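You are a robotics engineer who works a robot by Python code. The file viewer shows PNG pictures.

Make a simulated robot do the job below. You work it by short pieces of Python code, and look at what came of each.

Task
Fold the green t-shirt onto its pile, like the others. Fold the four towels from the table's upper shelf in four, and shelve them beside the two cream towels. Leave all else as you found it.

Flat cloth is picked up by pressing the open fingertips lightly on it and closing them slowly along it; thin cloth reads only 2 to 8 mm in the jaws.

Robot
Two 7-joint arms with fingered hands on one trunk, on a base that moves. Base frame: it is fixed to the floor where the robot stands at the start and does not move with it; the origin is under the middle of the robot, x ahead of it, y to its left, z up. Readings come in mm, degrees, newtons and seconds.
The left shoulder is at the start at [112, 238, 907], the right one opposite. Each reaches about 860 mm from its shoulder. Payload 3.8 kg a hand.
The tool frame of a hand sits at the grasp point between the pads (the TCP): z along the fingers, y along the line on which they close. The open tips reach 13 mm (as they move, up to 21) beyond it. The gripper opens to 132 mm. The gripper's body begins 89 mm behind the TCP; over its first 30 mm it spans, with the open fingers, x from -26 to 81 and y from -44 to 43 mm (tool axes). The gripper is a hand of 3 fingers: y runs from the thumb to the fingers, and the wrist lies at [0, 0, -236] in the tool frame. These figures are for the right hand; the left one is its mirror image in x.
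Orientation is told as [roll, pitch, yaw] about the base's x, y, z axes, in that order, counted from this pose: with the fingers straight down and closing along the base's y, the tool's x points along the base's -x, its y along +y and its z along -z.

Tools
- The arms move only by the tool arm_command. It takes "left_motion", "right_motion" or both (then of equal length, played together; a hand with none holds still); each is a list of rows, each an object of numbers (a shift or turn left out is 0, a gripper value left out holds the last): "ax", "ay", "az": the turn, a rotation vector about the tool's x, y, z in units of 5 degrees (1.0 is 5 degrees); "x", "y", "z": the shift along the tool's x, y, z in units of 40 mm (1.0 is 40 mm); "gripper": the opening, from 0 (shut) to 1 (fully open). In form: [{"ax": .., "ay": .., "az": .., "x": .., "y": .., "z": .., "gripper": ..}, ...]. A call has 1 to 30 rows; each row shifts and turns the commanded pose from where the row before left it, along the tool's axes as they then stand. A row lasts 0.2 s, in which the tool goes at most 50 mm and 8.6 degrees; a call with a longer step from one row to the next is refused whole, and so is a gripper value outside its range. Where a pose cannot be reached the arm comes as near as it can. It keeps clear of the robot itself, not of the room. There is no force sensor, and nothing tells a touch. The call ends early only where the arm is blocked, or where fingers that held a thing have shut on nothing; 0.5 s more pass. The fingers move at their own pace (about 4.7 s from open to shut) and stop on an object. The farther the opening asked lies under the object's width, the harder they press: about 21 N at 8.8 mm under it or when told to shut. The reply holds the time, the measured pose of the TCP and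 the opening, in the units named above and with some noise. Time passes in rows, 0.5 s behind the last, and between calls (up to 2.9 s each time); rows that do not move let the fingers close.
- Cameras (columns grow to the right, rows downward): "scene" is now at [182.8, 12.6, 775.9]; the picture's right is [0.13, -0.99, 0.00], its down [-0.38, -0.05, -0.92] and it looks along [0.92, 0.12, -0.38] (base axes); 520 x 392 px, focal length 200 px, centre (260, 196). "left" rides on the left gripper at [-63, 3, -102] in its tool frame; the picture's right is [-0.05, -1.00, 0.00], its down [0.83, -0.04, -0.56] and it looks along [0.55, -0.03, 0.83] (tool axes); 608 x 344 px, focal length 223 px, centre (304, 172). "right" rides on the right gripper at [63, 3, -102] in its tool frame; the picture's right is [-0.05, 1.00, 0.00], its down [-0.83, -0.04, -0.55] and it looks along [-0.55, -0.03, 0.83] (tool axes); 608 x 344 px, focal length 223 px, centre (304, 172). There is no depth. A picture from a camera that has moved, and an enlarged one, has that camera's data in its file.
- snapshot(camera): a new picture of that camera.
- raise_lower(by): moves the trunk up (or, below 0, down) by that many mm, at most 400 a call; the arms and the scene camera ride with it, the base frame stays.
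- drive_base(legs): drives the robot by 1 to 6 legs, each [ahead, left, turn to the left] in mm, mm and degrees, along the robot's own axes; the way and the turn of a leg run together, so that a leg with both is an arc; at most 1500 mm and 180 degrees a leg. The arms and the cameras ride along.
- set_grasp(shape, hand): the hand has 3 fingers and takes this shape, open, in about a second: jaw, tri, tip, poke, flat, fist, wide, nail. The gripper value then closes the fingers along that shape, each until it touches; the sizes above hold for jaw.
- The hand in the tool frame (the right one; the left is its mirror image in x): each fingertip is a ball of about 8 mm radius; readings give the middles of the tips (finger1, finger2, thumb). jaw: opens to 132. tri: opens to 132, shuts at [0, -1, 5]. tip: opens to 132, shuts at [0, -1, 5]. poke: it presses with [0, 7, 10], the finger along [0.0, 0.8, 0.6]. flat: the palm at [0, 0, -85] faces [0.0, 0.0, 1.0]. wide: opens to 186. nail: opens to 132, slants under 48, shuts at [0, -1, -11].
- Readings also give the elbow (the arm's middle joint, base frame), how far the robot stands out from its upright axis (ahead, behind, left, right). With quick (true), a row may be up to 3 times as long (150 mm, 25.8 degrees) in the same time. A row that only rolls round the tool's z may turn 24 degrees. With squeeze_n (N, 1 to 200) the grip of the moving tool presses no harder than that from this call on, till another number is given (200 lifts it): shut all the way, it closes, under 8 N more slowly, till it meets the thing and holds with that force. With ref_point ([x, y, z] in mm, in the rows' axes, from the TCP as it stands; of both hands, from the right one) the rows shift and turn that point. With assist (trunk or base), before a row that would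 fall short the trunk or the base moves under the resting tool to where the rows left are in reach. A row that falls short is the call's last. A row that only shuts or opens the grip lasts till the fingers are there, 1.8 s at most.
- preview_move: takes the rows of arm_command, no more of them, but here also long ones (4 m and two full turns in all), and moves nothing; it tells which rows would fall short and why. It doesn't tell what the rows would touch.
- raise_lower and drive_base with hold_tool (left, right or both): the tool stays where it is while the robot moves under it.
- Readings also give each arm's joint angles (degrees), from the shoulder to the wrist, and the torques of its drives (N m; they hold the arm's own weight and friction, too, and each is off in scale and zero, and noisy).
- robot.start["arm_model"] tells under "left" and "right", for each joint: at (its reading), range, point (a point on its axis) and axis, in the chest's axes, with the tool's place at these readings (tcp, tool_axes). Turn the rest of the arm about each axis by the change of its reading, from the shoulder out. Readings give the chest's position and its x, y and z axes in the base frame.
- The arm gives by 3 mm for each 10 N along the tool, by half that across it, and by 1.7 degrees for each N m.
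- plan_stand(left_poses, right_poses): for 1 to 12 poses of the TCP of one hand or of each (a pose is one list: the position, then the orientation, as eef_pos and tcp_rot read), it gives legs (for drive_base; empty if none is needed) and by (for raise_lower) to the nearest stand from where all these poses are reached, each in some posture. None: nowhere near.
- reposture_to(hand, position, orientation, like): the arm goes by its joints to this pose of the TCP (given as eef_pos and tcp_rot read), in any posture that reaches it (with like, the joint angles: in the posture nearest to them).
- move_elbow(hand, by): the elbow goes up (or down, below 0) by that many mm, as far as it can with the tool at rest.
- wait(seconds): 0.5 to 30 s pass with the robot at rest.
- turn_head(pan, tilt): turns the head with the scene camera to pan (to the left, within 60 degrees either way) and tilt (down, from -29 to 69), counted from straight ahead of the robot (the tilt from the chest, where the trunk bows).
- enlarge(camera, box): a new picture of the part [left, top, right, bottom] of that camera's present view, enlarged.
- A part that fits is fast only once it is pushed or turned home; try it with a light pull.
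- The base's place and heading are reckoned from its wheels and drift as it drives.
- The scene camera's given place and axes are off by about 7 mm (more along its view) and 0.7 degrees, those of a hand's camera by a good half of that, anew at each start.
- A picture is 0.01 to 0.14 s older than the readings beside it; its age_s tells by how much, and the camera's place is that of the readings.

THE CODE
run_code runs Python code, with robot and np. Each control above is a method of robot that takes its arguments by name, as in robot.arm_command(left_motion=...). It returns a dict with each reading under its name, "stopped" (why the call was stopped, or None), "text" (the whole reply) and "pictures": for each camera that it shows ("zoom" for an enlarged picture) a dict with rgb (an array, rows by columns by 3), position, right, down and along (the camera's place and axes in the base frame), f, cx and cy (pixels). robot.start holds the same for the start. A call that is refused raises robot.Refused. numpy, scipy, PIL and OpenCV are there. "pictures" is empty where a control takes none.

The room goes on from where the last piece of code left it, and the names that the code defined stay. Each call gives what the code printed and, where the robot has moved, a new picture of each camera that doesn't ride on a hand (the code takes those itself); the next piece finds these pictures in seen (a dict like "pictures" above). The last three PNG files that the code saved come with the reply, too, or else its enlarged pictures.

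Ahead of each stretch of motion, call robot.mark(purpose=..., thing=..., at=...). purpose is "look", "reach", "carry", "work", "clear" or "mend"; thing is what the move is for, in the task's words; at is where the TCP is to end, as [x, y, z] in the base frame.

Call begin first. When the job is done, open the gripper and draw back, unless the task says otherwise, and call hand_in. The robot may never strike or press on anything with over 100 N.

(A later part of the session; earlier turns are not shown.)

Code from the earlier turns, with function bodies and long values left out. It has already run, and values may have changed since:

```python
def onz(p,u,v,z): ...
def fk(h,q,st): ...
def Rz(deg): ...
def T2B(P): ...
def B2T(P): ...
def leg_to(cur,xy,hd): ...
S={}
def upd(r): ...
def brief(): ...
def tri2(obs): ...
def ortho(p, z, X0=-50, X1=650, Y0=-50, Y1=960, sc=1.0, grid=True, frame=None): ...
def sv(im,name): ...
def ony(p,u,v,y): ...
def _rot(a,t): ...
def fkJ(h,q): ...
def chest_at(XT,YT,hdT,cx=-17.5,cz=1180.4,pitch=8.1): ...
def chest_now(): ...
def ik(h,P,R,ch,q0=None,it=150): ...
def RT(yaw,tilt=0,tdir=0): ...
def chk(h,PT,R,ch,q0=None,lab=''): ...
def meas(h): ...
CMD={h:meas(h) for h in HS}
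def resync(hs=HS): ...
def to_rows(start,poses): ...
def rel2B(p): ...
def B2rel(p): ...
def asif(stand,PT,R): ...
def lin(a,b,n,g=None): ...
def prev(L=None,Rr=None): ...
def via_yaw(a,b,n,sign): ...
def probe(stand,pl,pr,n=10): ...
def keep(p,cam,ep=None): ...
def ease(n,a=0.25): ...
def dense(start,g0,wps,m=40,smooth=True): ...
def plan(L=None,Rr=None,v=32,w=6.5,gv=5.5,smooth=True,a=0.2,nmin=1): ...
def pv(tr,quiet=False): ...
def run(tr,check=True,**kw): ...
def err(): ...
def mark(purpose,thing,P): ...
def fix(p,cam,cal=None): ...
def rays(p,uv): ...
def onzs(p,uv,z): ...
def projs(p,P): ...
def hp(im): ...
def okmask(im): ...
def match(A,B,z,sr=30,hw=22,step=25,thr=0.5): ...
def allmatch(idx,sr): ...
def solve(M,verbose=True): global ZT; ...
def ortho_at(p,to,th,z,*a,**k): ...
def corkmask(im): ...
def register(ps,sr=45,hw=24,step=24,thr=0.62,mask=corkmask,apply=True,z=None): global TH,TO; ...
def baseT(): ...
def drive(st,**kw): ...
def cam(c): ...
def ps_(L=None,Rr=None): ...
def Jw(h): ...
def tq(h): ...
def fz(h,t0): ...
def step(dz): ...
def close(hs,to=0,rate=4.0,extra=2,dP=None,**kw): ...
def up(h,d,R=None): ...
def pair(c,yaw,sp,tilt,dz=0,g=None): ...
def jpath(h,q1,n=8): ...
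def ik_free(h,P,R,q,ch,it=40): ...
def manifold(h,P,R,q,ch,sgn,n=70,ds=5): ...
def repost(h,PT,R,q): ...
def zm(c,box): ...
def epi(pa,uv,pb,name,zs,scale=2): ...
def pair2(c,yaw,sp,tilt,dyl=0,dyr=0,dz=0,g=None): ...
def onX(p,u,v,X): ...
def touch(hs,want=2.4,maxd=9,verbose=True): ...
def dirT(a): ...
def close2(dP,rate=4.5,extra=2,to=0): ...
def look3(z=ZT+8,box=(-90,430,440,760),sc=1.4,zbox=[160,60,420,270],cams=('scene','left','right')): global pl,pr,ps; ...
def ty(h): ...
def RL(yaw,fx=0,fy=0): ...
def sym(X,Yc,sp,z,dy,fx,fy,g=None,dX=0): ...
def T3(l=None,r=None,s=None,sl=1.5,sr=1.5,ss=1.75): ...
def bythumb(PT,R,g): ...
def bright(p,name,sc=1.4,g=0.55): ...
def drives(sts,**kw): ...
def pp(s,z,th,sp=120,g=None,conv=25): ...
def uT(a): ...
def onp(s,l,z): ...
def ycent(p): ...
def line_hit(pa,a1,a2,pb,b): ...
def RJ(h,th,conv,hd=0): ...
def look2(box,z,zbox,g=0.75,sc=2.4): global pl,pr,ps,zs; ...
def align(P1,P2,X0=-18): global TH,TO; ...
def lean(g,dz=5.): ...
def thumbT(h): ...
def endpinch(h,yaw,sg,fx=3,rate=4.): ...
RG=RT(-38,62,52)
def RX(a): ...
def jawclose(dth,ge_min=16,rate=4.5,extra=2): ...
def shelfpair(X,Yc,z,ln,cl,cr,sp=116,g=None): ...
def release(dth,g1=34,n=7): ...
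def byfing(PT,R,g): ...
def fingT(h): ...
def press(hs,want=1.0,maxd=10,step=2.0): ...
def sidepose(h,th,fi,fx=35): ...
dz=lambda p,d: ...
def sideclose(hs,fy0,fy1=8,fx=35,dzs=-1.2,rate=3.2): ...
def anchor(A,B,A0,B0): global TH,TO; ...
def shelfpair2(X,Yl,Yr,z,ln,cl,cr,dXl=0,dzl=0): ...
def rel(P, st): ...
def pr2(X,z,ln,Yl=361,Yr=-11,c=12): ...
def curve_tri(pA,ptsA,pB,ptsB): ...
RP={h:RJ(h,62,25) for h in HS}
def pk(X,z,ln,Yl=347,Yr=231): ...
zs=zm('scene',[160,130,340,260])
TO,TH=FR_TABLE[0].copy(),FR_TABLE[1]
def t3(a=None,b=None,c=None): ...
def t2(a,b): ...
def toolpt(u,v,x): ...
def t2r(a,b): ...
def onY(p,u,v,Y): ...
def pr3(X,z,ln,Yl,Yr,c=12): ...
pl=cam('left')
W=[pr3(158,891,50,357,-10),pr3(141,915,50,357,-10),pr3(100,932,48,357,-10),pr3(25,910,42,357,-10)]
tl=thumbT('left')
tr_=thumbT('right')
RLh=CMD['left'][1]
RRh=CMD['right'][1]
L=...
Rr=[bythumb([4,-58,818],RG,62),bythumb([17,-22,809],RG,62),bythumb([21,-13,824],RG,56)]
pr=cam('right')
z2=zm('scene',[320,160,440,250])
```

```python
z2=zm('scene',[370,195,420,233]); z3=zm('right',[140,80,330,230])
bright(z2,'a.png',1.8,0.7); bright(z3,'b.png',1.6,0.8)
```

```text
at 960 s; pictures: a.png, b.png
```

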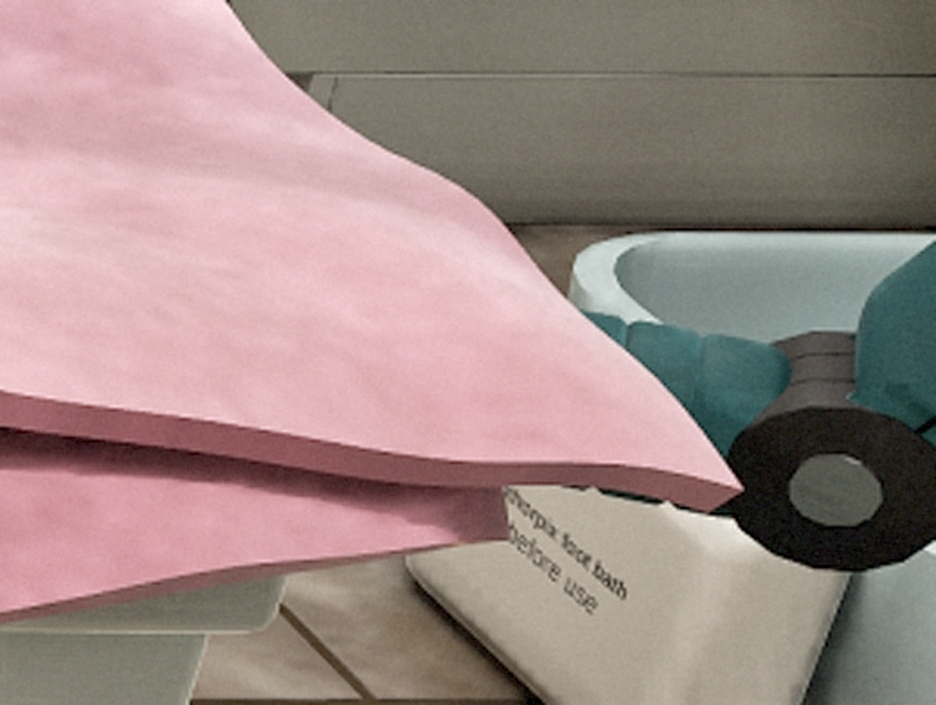

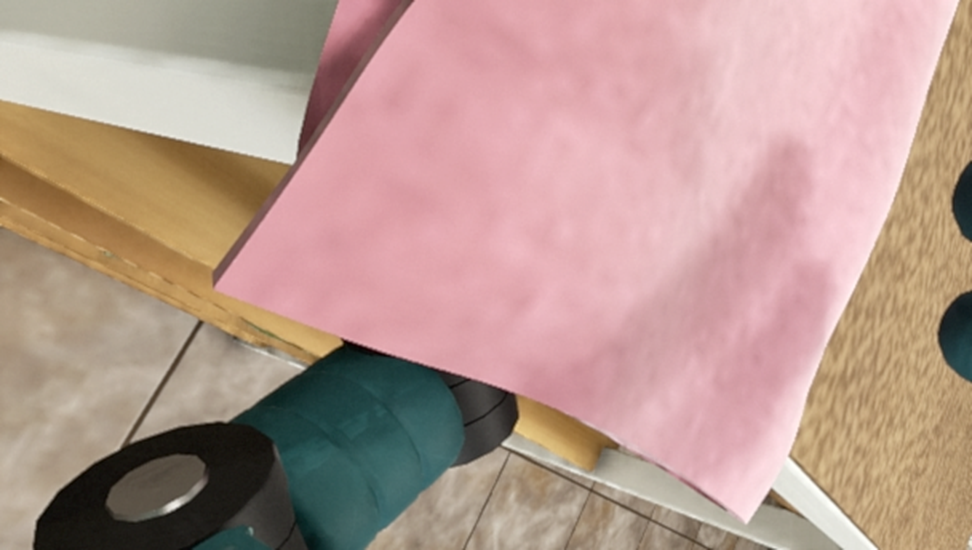

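```python
jawclose({'right':[0,0,4]},ge_min=6); err(); print(S['right_fingertips'])
pr=cam('right'); z2=zm('scene',[355,180,425,233]); z3=zm('right',[170,80,390,230])
bright(z3,'b.png',1.6,0.8); bright(z2,'a.png',1.6,0.8)
```

```text
left T [-110.5  489.5  912. ] meas-cmd [-0.5 -0.5  0. ] [ 0.2 -0.  -0.1] w 57.5 q [ 11.  55. -11. 134.  34. -56.  27.]
right T [ 22.4 -11.9 843.4] meas-cmd [ 0.2 -0.6  2.9] [ 0.2 -0.4 -0.1] w 15.0 q [ 33.  43. -10.  73.  98. -56. -66.]
[[12.0, 9.8, 3.0], [-12.0, 11.2, 2.3], [-0.1, -8.5, 1.3]]
at 963 s; pictures: scene, b.png, a.png
```

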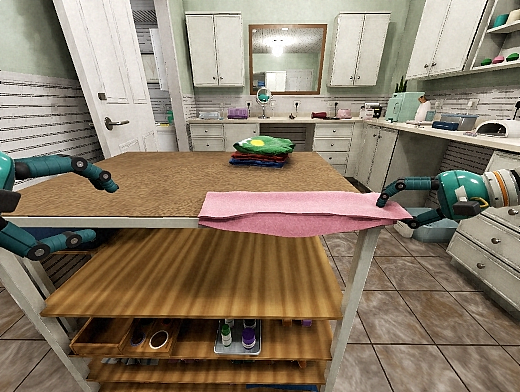

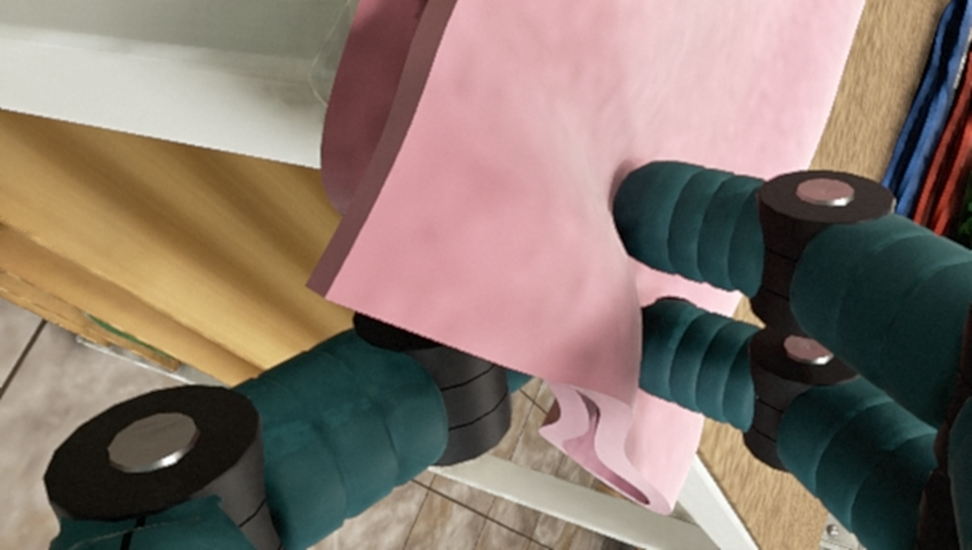

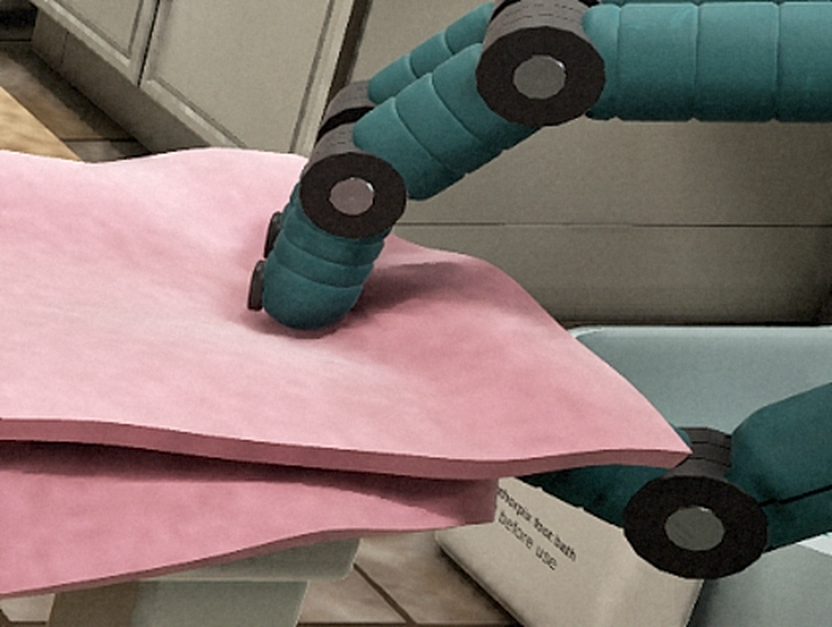

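```python
Rr=[(T2B([23,12,895]),RX(-15)@RG,None),(T2B([23,85,965]),RX(-40)@RG,None),(T2B([23,200,988]),RX(-62)@RG,None),(T2B([23,285,950]),RX(-68)@RG,None),(T2B([23,335,922]),RX(-68)@RG,None)]
mark('work','pink towel',Rr[-1][0])
run(plan(None,Rr,v=22)); err()
look2((-80,160,120,440),855,[150,130,350,280],sc=1.8)
```

```text
left T [-110.3  489.5  912.3] meas-cmd [-0.3 -0.5  0.3] [ 0.2 -0.1 -0.1] w 57.5 q [ 11.  56. -11. 134.  34. -56.  27.]
right T [ 22.1 335.3 922.2] meas-cmd [-0.9  0.3  0.2] [ 0.2 -0.2 -0.1] w 9.9 q [ 89.   4. -60.  59.  36. -92.  -8.]
at 969 s; pictures: scene, a.png, b.png, c.png
```

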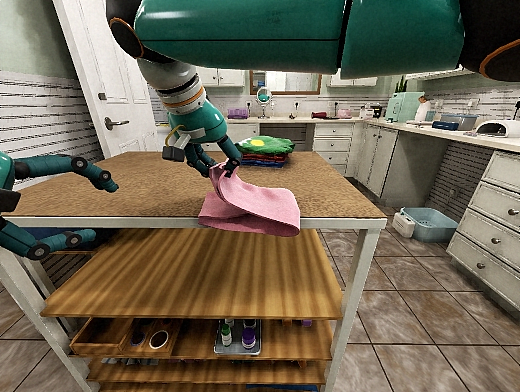

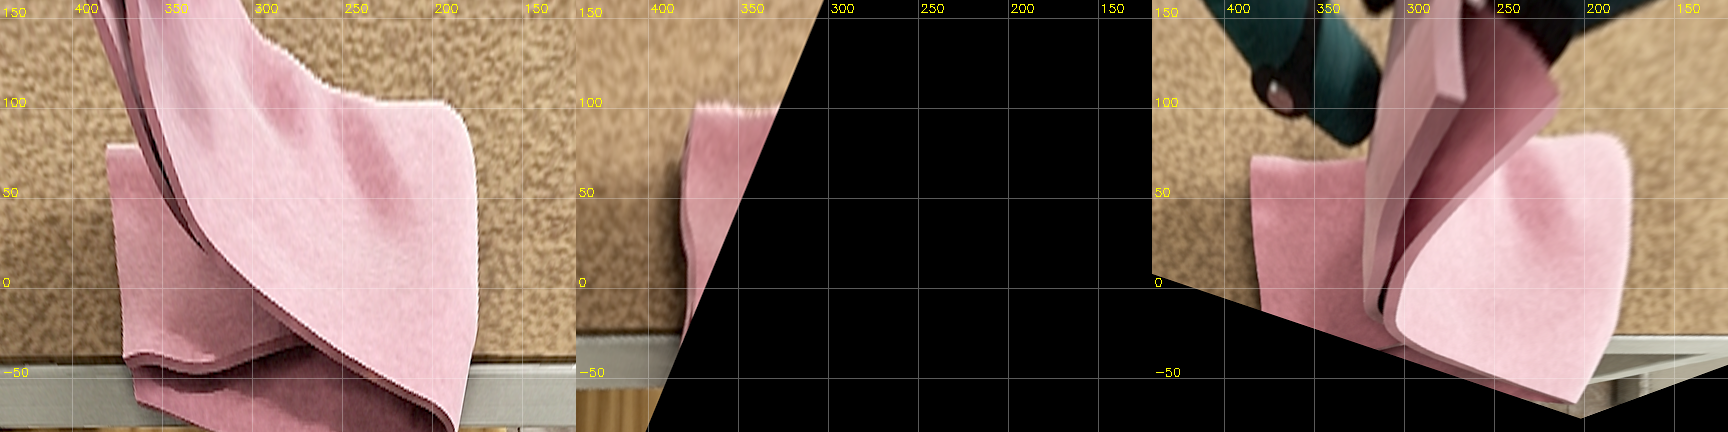

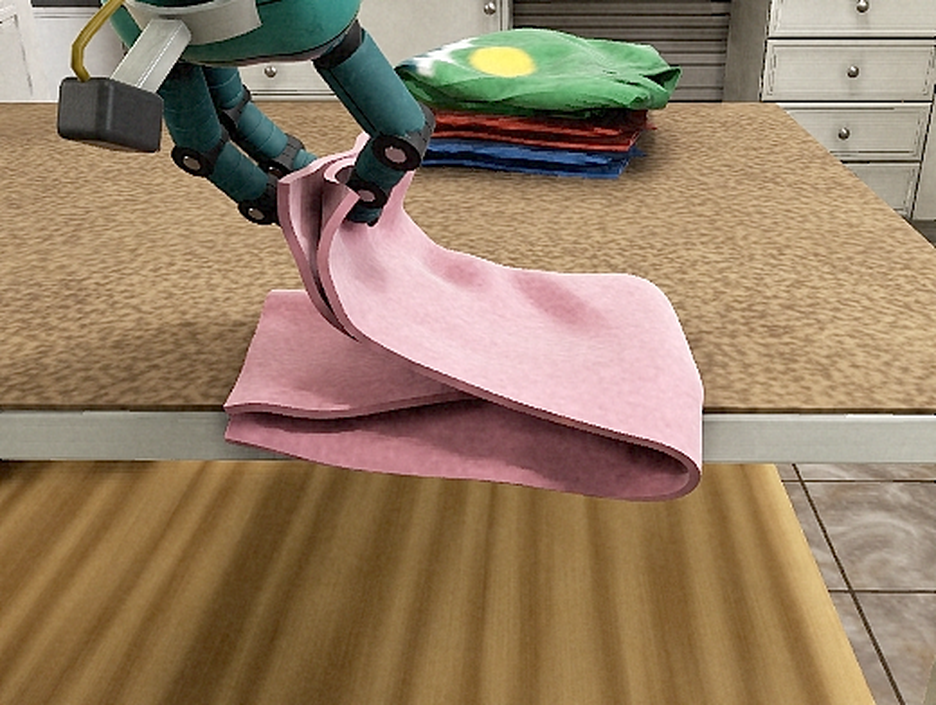

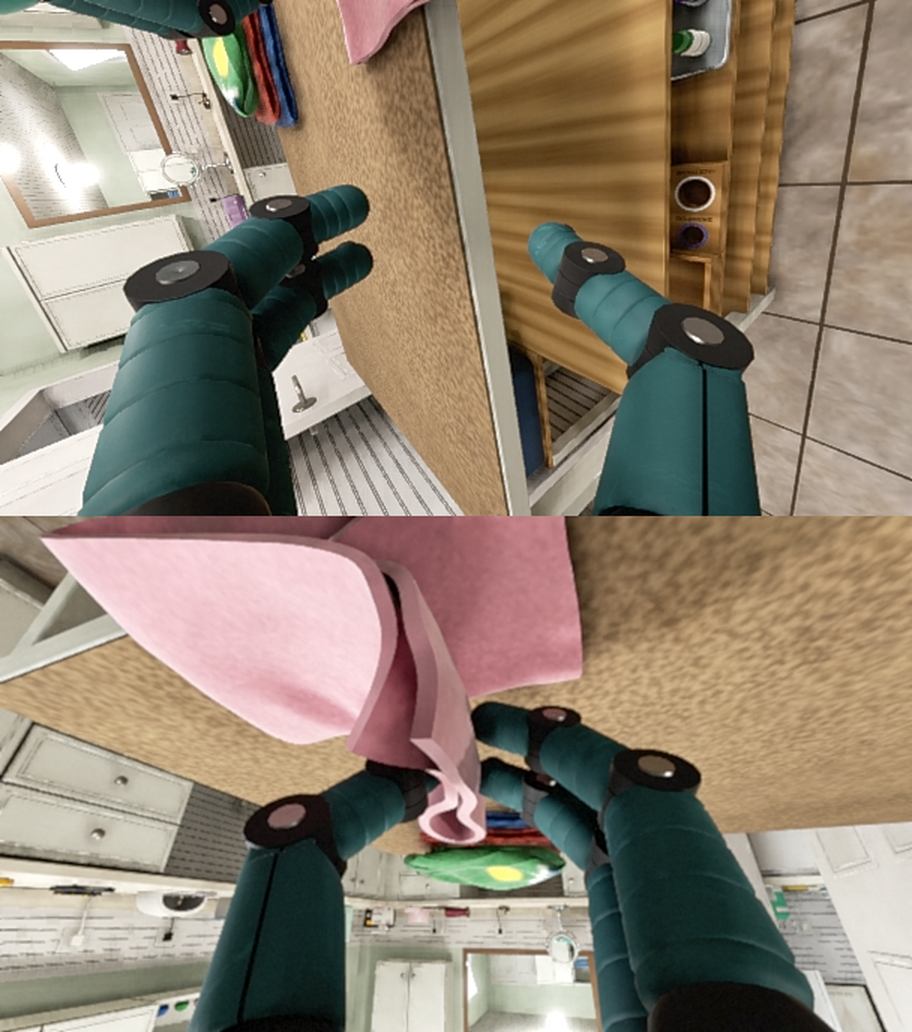

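```python
Rr=[(T2B([22,347,901]),RX(-74)@RG,None),(T2B([21,354,881]),RX(-79)@RG,None)]
tr=plan(None,Rr,v=12); 
if pv(tr): run(tr); err()
look2((-80,160,120,440),858,[150,130,350,280],sc=1.8)
```

```text
preview 4 rows ok
left T [-110.2  489.5  912.5] meas-cmd [-0.2 -0.5  0.5] [ 0.2 -0.1 -0.1] w 57.5 q [ 11.  56. -11. 134.  34. -56.  27.]
right T [ 21.  354.3 881.5] meas-cmd [-0.   0.3  0.5] [ 0.  -0.2 -0.1] w 9.5 q [ 93. -12. -65.  30.  34. -86. -15.]
at 970 s; pictures: scene, a.png, b.png, c.png
```

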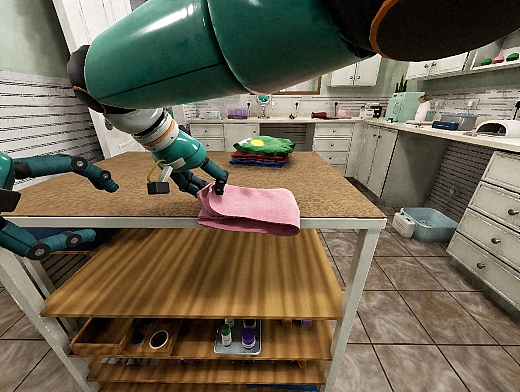

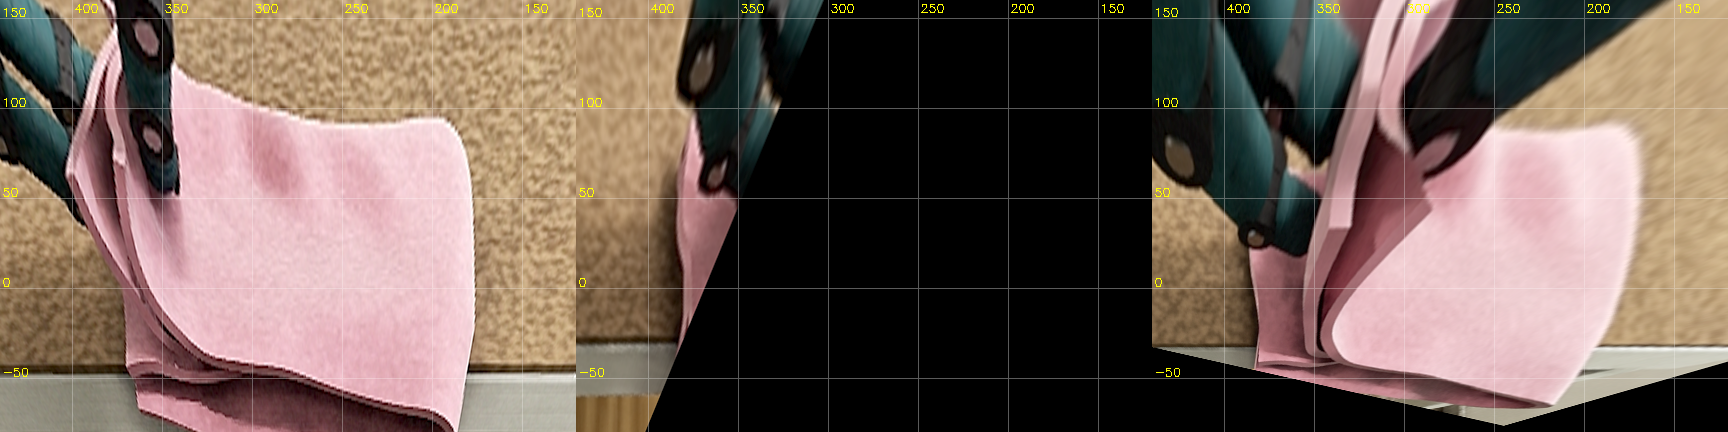

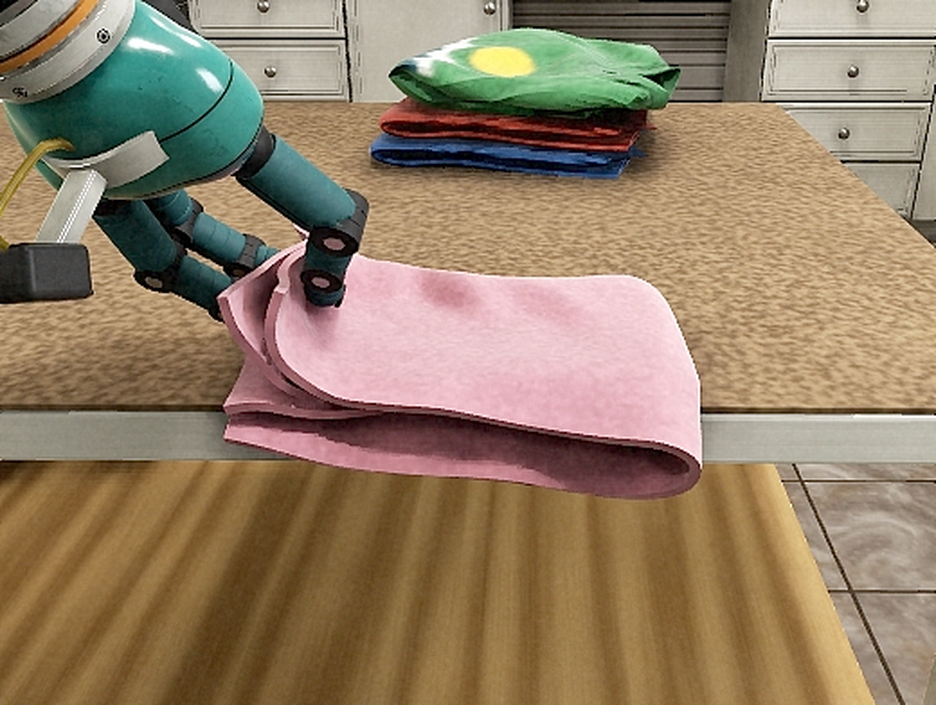

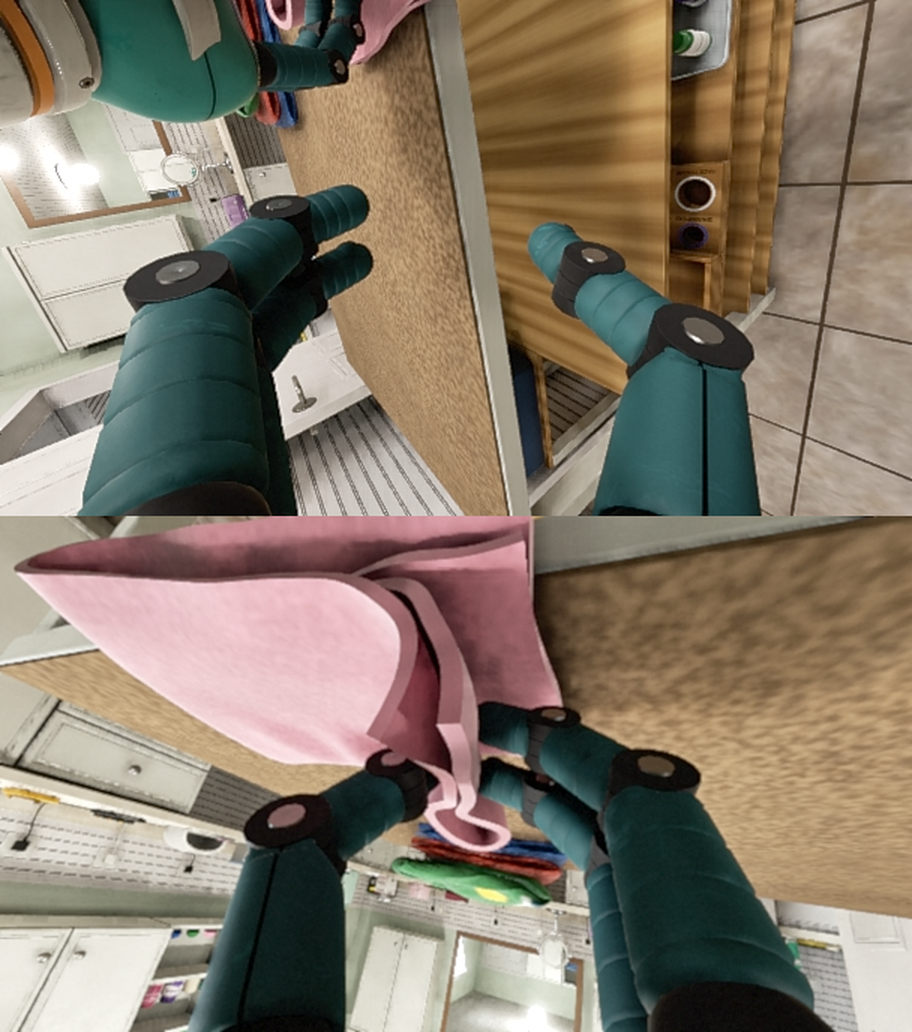

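```python
P,R=CMD['right']; y=R[:,1]
mark('clear','pink towel',T2B([-90,190,925]))
tr={'right':[(P+y*11*(i+1)/9+np.array([0,0,3*(i+1)/9]),RX(-79+6*(i+1)/9)@RG,10+(54-10)*(i+1)/9) for i in range(9)]}
run(tr)
P,R=CMD['right']
Rr=[(P+Rz(TH)@np.array([0,4,44]),R,58),(T2B([-40,295,965]),RT(-50,45,30),62),(T2B([-90,190,925]),RJ('right',60,25),70)]
run(plan(None,Rr,v=26)); err()
look2((-80,160,120,440),858,[150,130,350,280],sc=1.8)
```

```text
left T [-110.4  489.6  912.4] meas-cmd [-0.4 -0.4  0.4] [ 0.2 -0.1 -0.1] w 57.5 q [ 11.  56. -11. 134.  34. -56.  27.]
right T [-90.8 189.9 925.7] meas-cmd [-0.8 -0.1  0.7] [-0.2 -0.1 -0.2] w 68.7 q [ 35.  37. -40. 131.   8. -70.  44.]
at 976 s; pictures: scene, a.png, b.png, c.png
```

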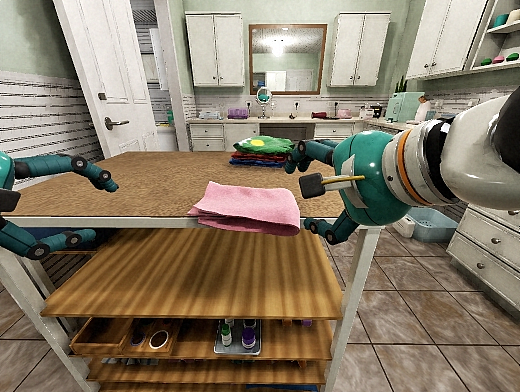

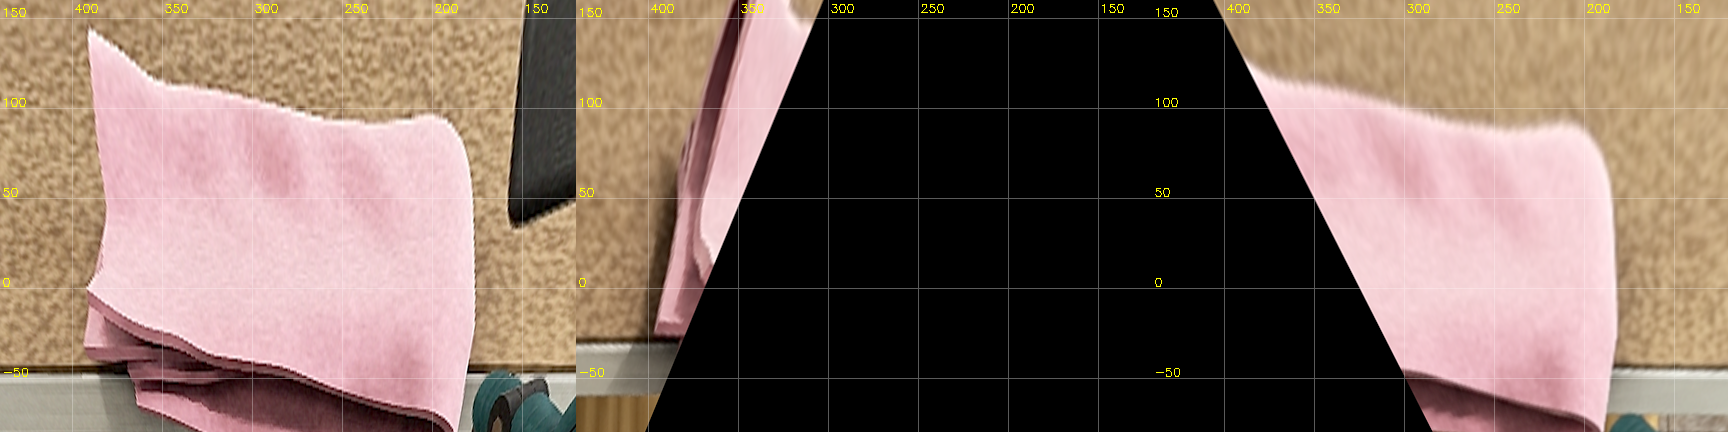

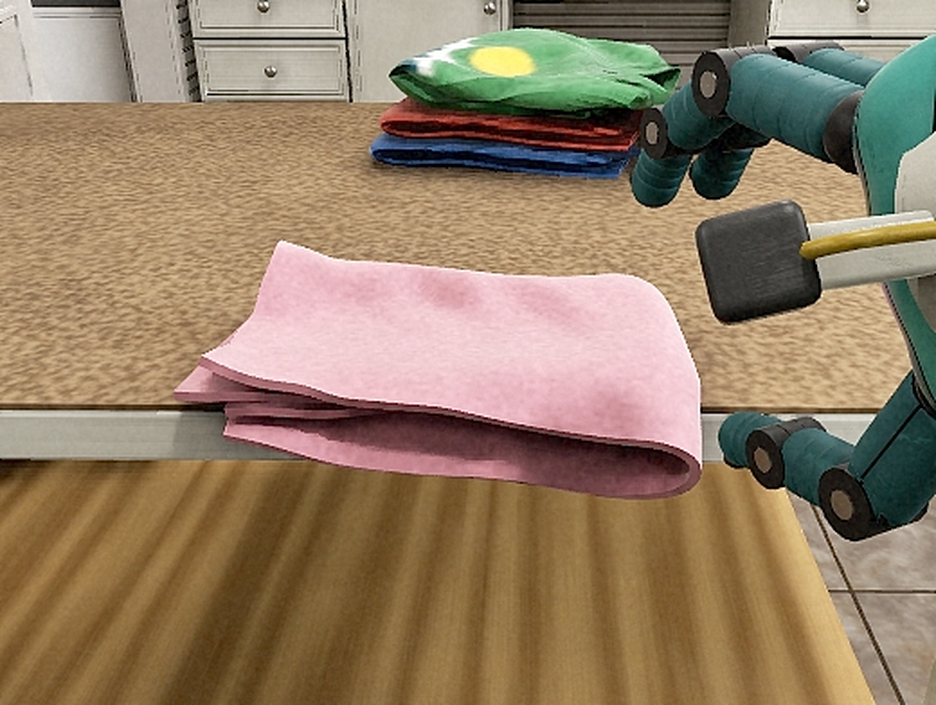

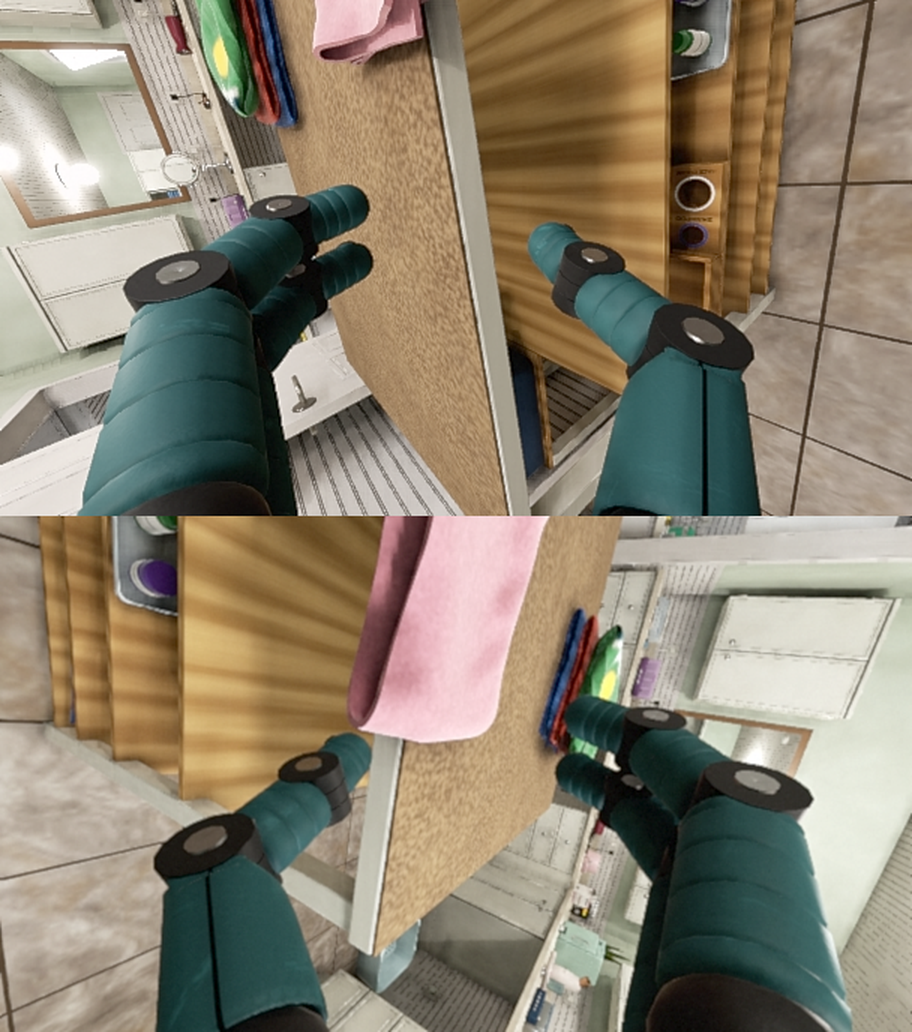

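```python
L=[bythumb([-105,430,850],RJ('left',58,23),64),bythumb([-85,375,818],RP['left'],70),bythumb([-62,350,808],RP['left'],72)]
Rr=[bythumb([-104,188,858],RP['right'],72),bythumb([-96,192,818],RP['right'],76),bythumb([-74,200,801],RP['right'],78)]
mark('reach','pink towel',L[-1][0])
run(plan(L,Rr,v=20)); err()
look2((-100,120,140,420),845,[160,150,330,275],sc=2)
```

```text
left T [-46.1 343.  850.1] meas-cmd [-0.2  0.   0.5] [-0.1  0.1 -0.1] w 70.4 q [ 23.  29. -29. 115.   7. -51.  27.]
right T [-57.6 209.1 846. ] meas-cmd [-0.6  0.7  0.7] [-0.2 -0.1 -0.1] w 76.8 q [ 32.  33. -44. 114.  -0. -52.  44.]
at 979 s; pictures: scene, a.png, b.png, c.png
```

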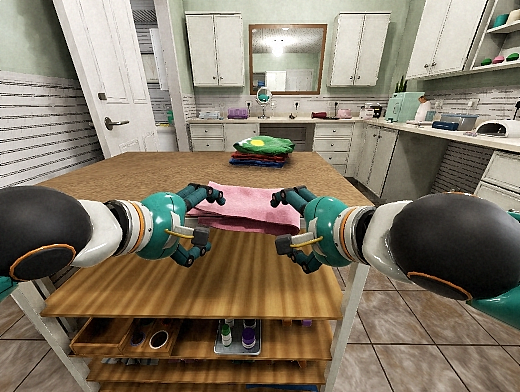

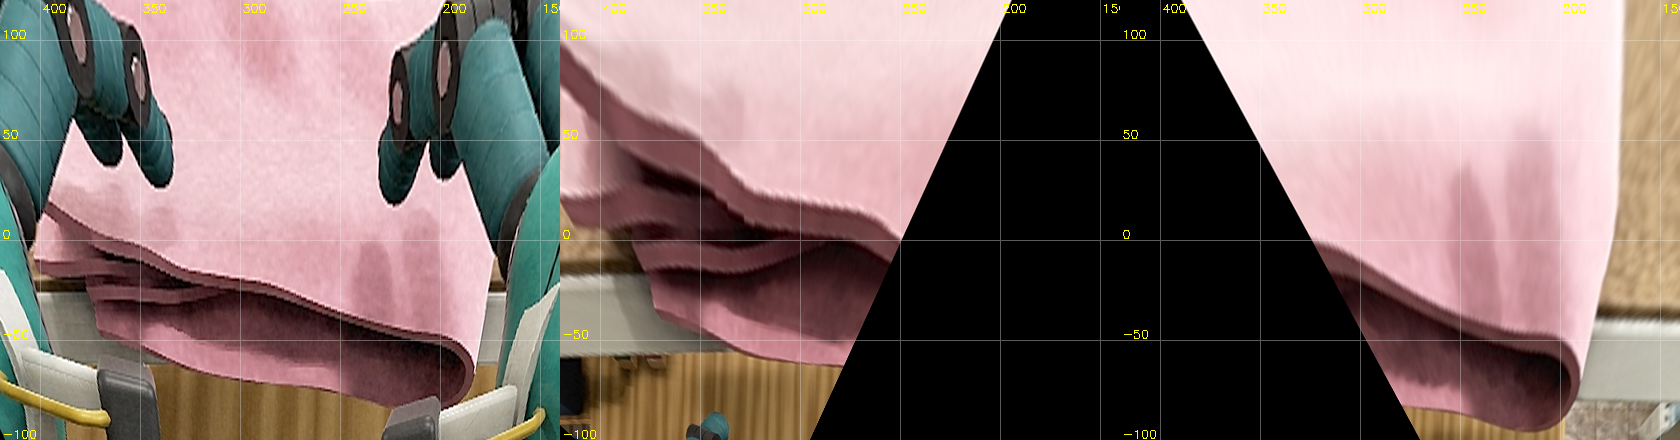

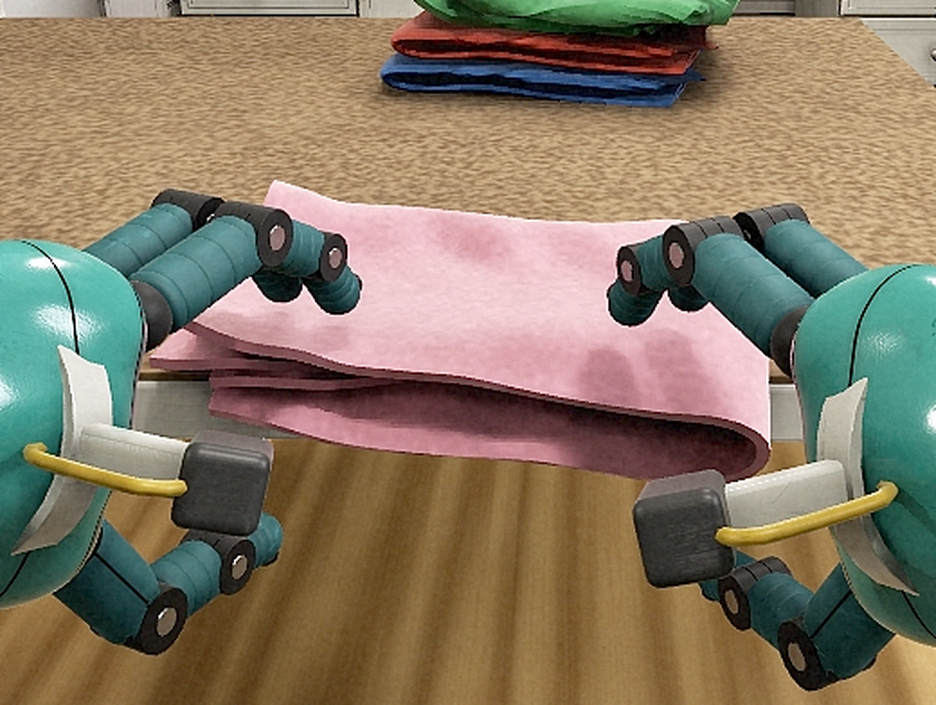

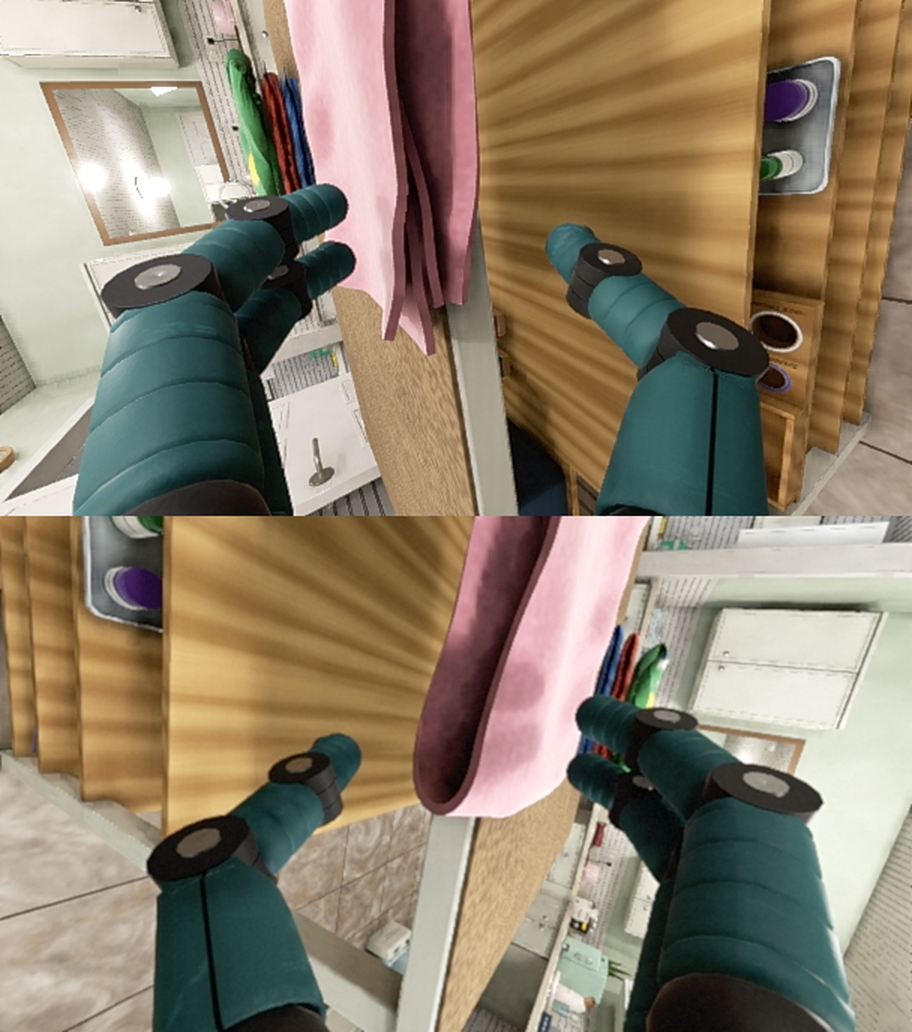

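```python
for nm,a,b in [('top',(183,325),(388,340)),('2nd',(150,365),(430,354)),('3rd',(209,385),(438,307)),('bottom',(209,412),(457,304)),('cross top/3rd',(400,380),(402,105))]:
    print(nm,tri2([(zs,a[0]/1.8,a[1]/1.8),(pl,b[0]/1.5,b[1]/1.5)]))
print('table edge L',[np.round(B2T(onz(pl,u/1.5,v/1.5,z))) for u,v in[(447,310),(473,510)] for z in (838,841)])
print('table edge R',[np.round(B2T(onz(pr,u/1.5,(v-516)/1.5,z))) for u,v in[(476,820),(442,1025)] for z in (838,841)])
print('table edge scene',np.round(B2T(onz(zs,170/1.8,375/1.8,840))))
```

```text
top (array([-43.77, 374.22, 878.27]), [array([ 2.7, -1.2]), array([1.7, 2.8])])
2nd (array([-39.89, 388.1 , 862.05]), [array([ 3.9, -3.1]), array([3.6, 3.6])])
3rd (array([-56.9 , 363.23, 863.48]), [array([ 3.6, -1.6]), array([2.4, 4. ])])
bottom (array([-70.96, 358.78, 862.74]), [array([ 4.6, -2.5]), array([4. , 5.6])])
cross top/3rd (array([-59.88, 302.7 , 866.63]), [array([-0.1, -0.3]), array([ 0.4, -0.3])])
table edge L [array([ -0., 388., 838.]), array([ -8., 385., 841.]), array([  5., 524., 838.]), array([ -2., 514., 841.])]
table edge R [array([-20., 175., 838.]), array([-28., 178., 841.]), array([-13.,  45., 838.]), array([-21.,  54., 841.])]
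table edge scene [-13. 395. 840.]
at 979 s; pictures: none, as the robot has not moved
```

```python
L=[bythumb([-29,346,808],RP['left'],70),bythumb([-20.5,343,828],RP['left'],56)]
Rr=[bythumb([-36,213,802],RP['right'],76),bythumb([-26,217,825],RP['right'],60)]
run(plan(L,Rr,v=11)); err()
jawclose({'left':[0,0,9],'right':[0,0,10]},ge_min=14); err()
look2((-100,120,140,420),855,[160,150,330,275],sc=2)
```

```text
left T [ -7.1 337.  863.3] meas-cmd [ 0.7 -0.5  0.8] [-0.1 -0.1 -0.1] w 55.8 q [ 29.  28. -29. 109.  11. -51.  26.]
right T [-13.3 224.1 861.6] meas-cmd [-0.5  0.5  0.3] [-0.2 -0.  -0.1] w 59.8 q [ 39.  30. -44. 107.   4. -52.  42.]
left T [-16.8 341.  855.1] meas-cmd [ 0.  -0.4  2.1] [-0.3 -0.3 -0.2] w 15.6 q [ 28.  29. -29. 110.  10. -49.  27.]
right T [-22.6 220.5 852.6] meas-cmd [-0.2  1.7  1.6] [-0.  -0.3 -0. ] w 14.3 q [ 37.  30. -44. 108.   3. -51.  43.]
at 985 s; pictures: scene, a.png, b.png, c.png
```

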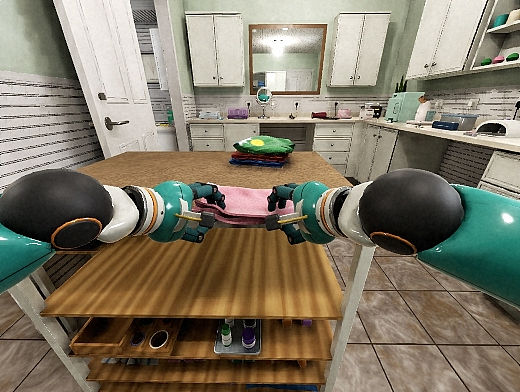

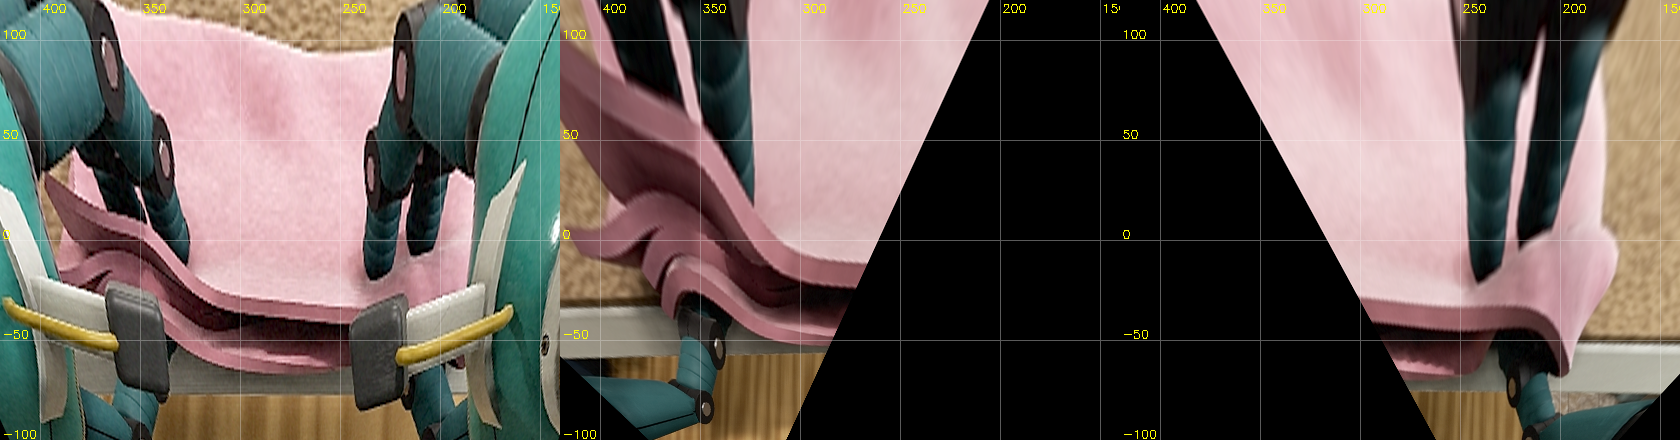

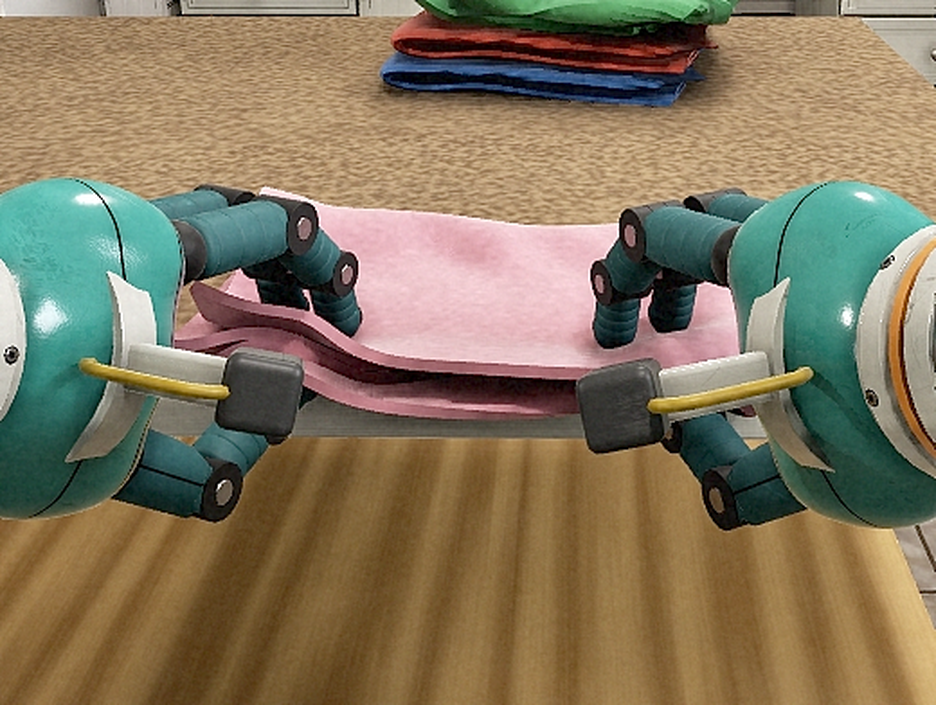

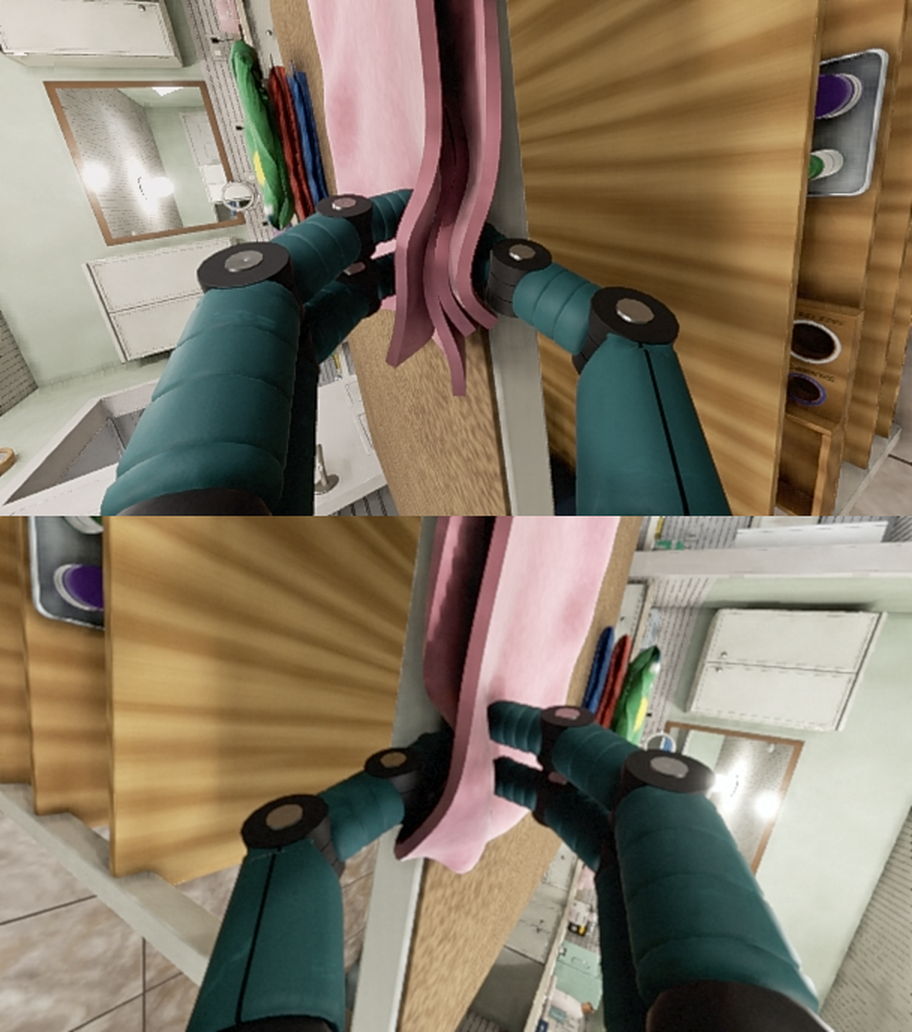

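```python
W=[pk(-22,886,61,341,219),pk(-28,950,58,341,219),pk(-44,1045,57,341,219)]
mark('carry','pink towel',T2B([-44,280,1045]))
run(plan([w[0] for w in W],[w[1] for w in W],v=20)); err()
look2((-100,120,150,430),855,[160,65,340,200],sc=1)
```

```text
left T [ -40.1  340.8 1045.4] meas-cmd [-0.1 -0.2  0.4] [-0.1  0.1  0.1] w 12.6 q [ 48.  34. -20. 127.  31. -87.  31.]
right T [ -44.2  219.8 1045.3] meas-cmd [-0.2  0.8  0.3] [-0.1 -0.1 -0.1] w 13.6 q [ 58.  34. -34. 125.  26. -87.  43.]
at 988 s; pictures: scene, a.png, b.png, c.png
```

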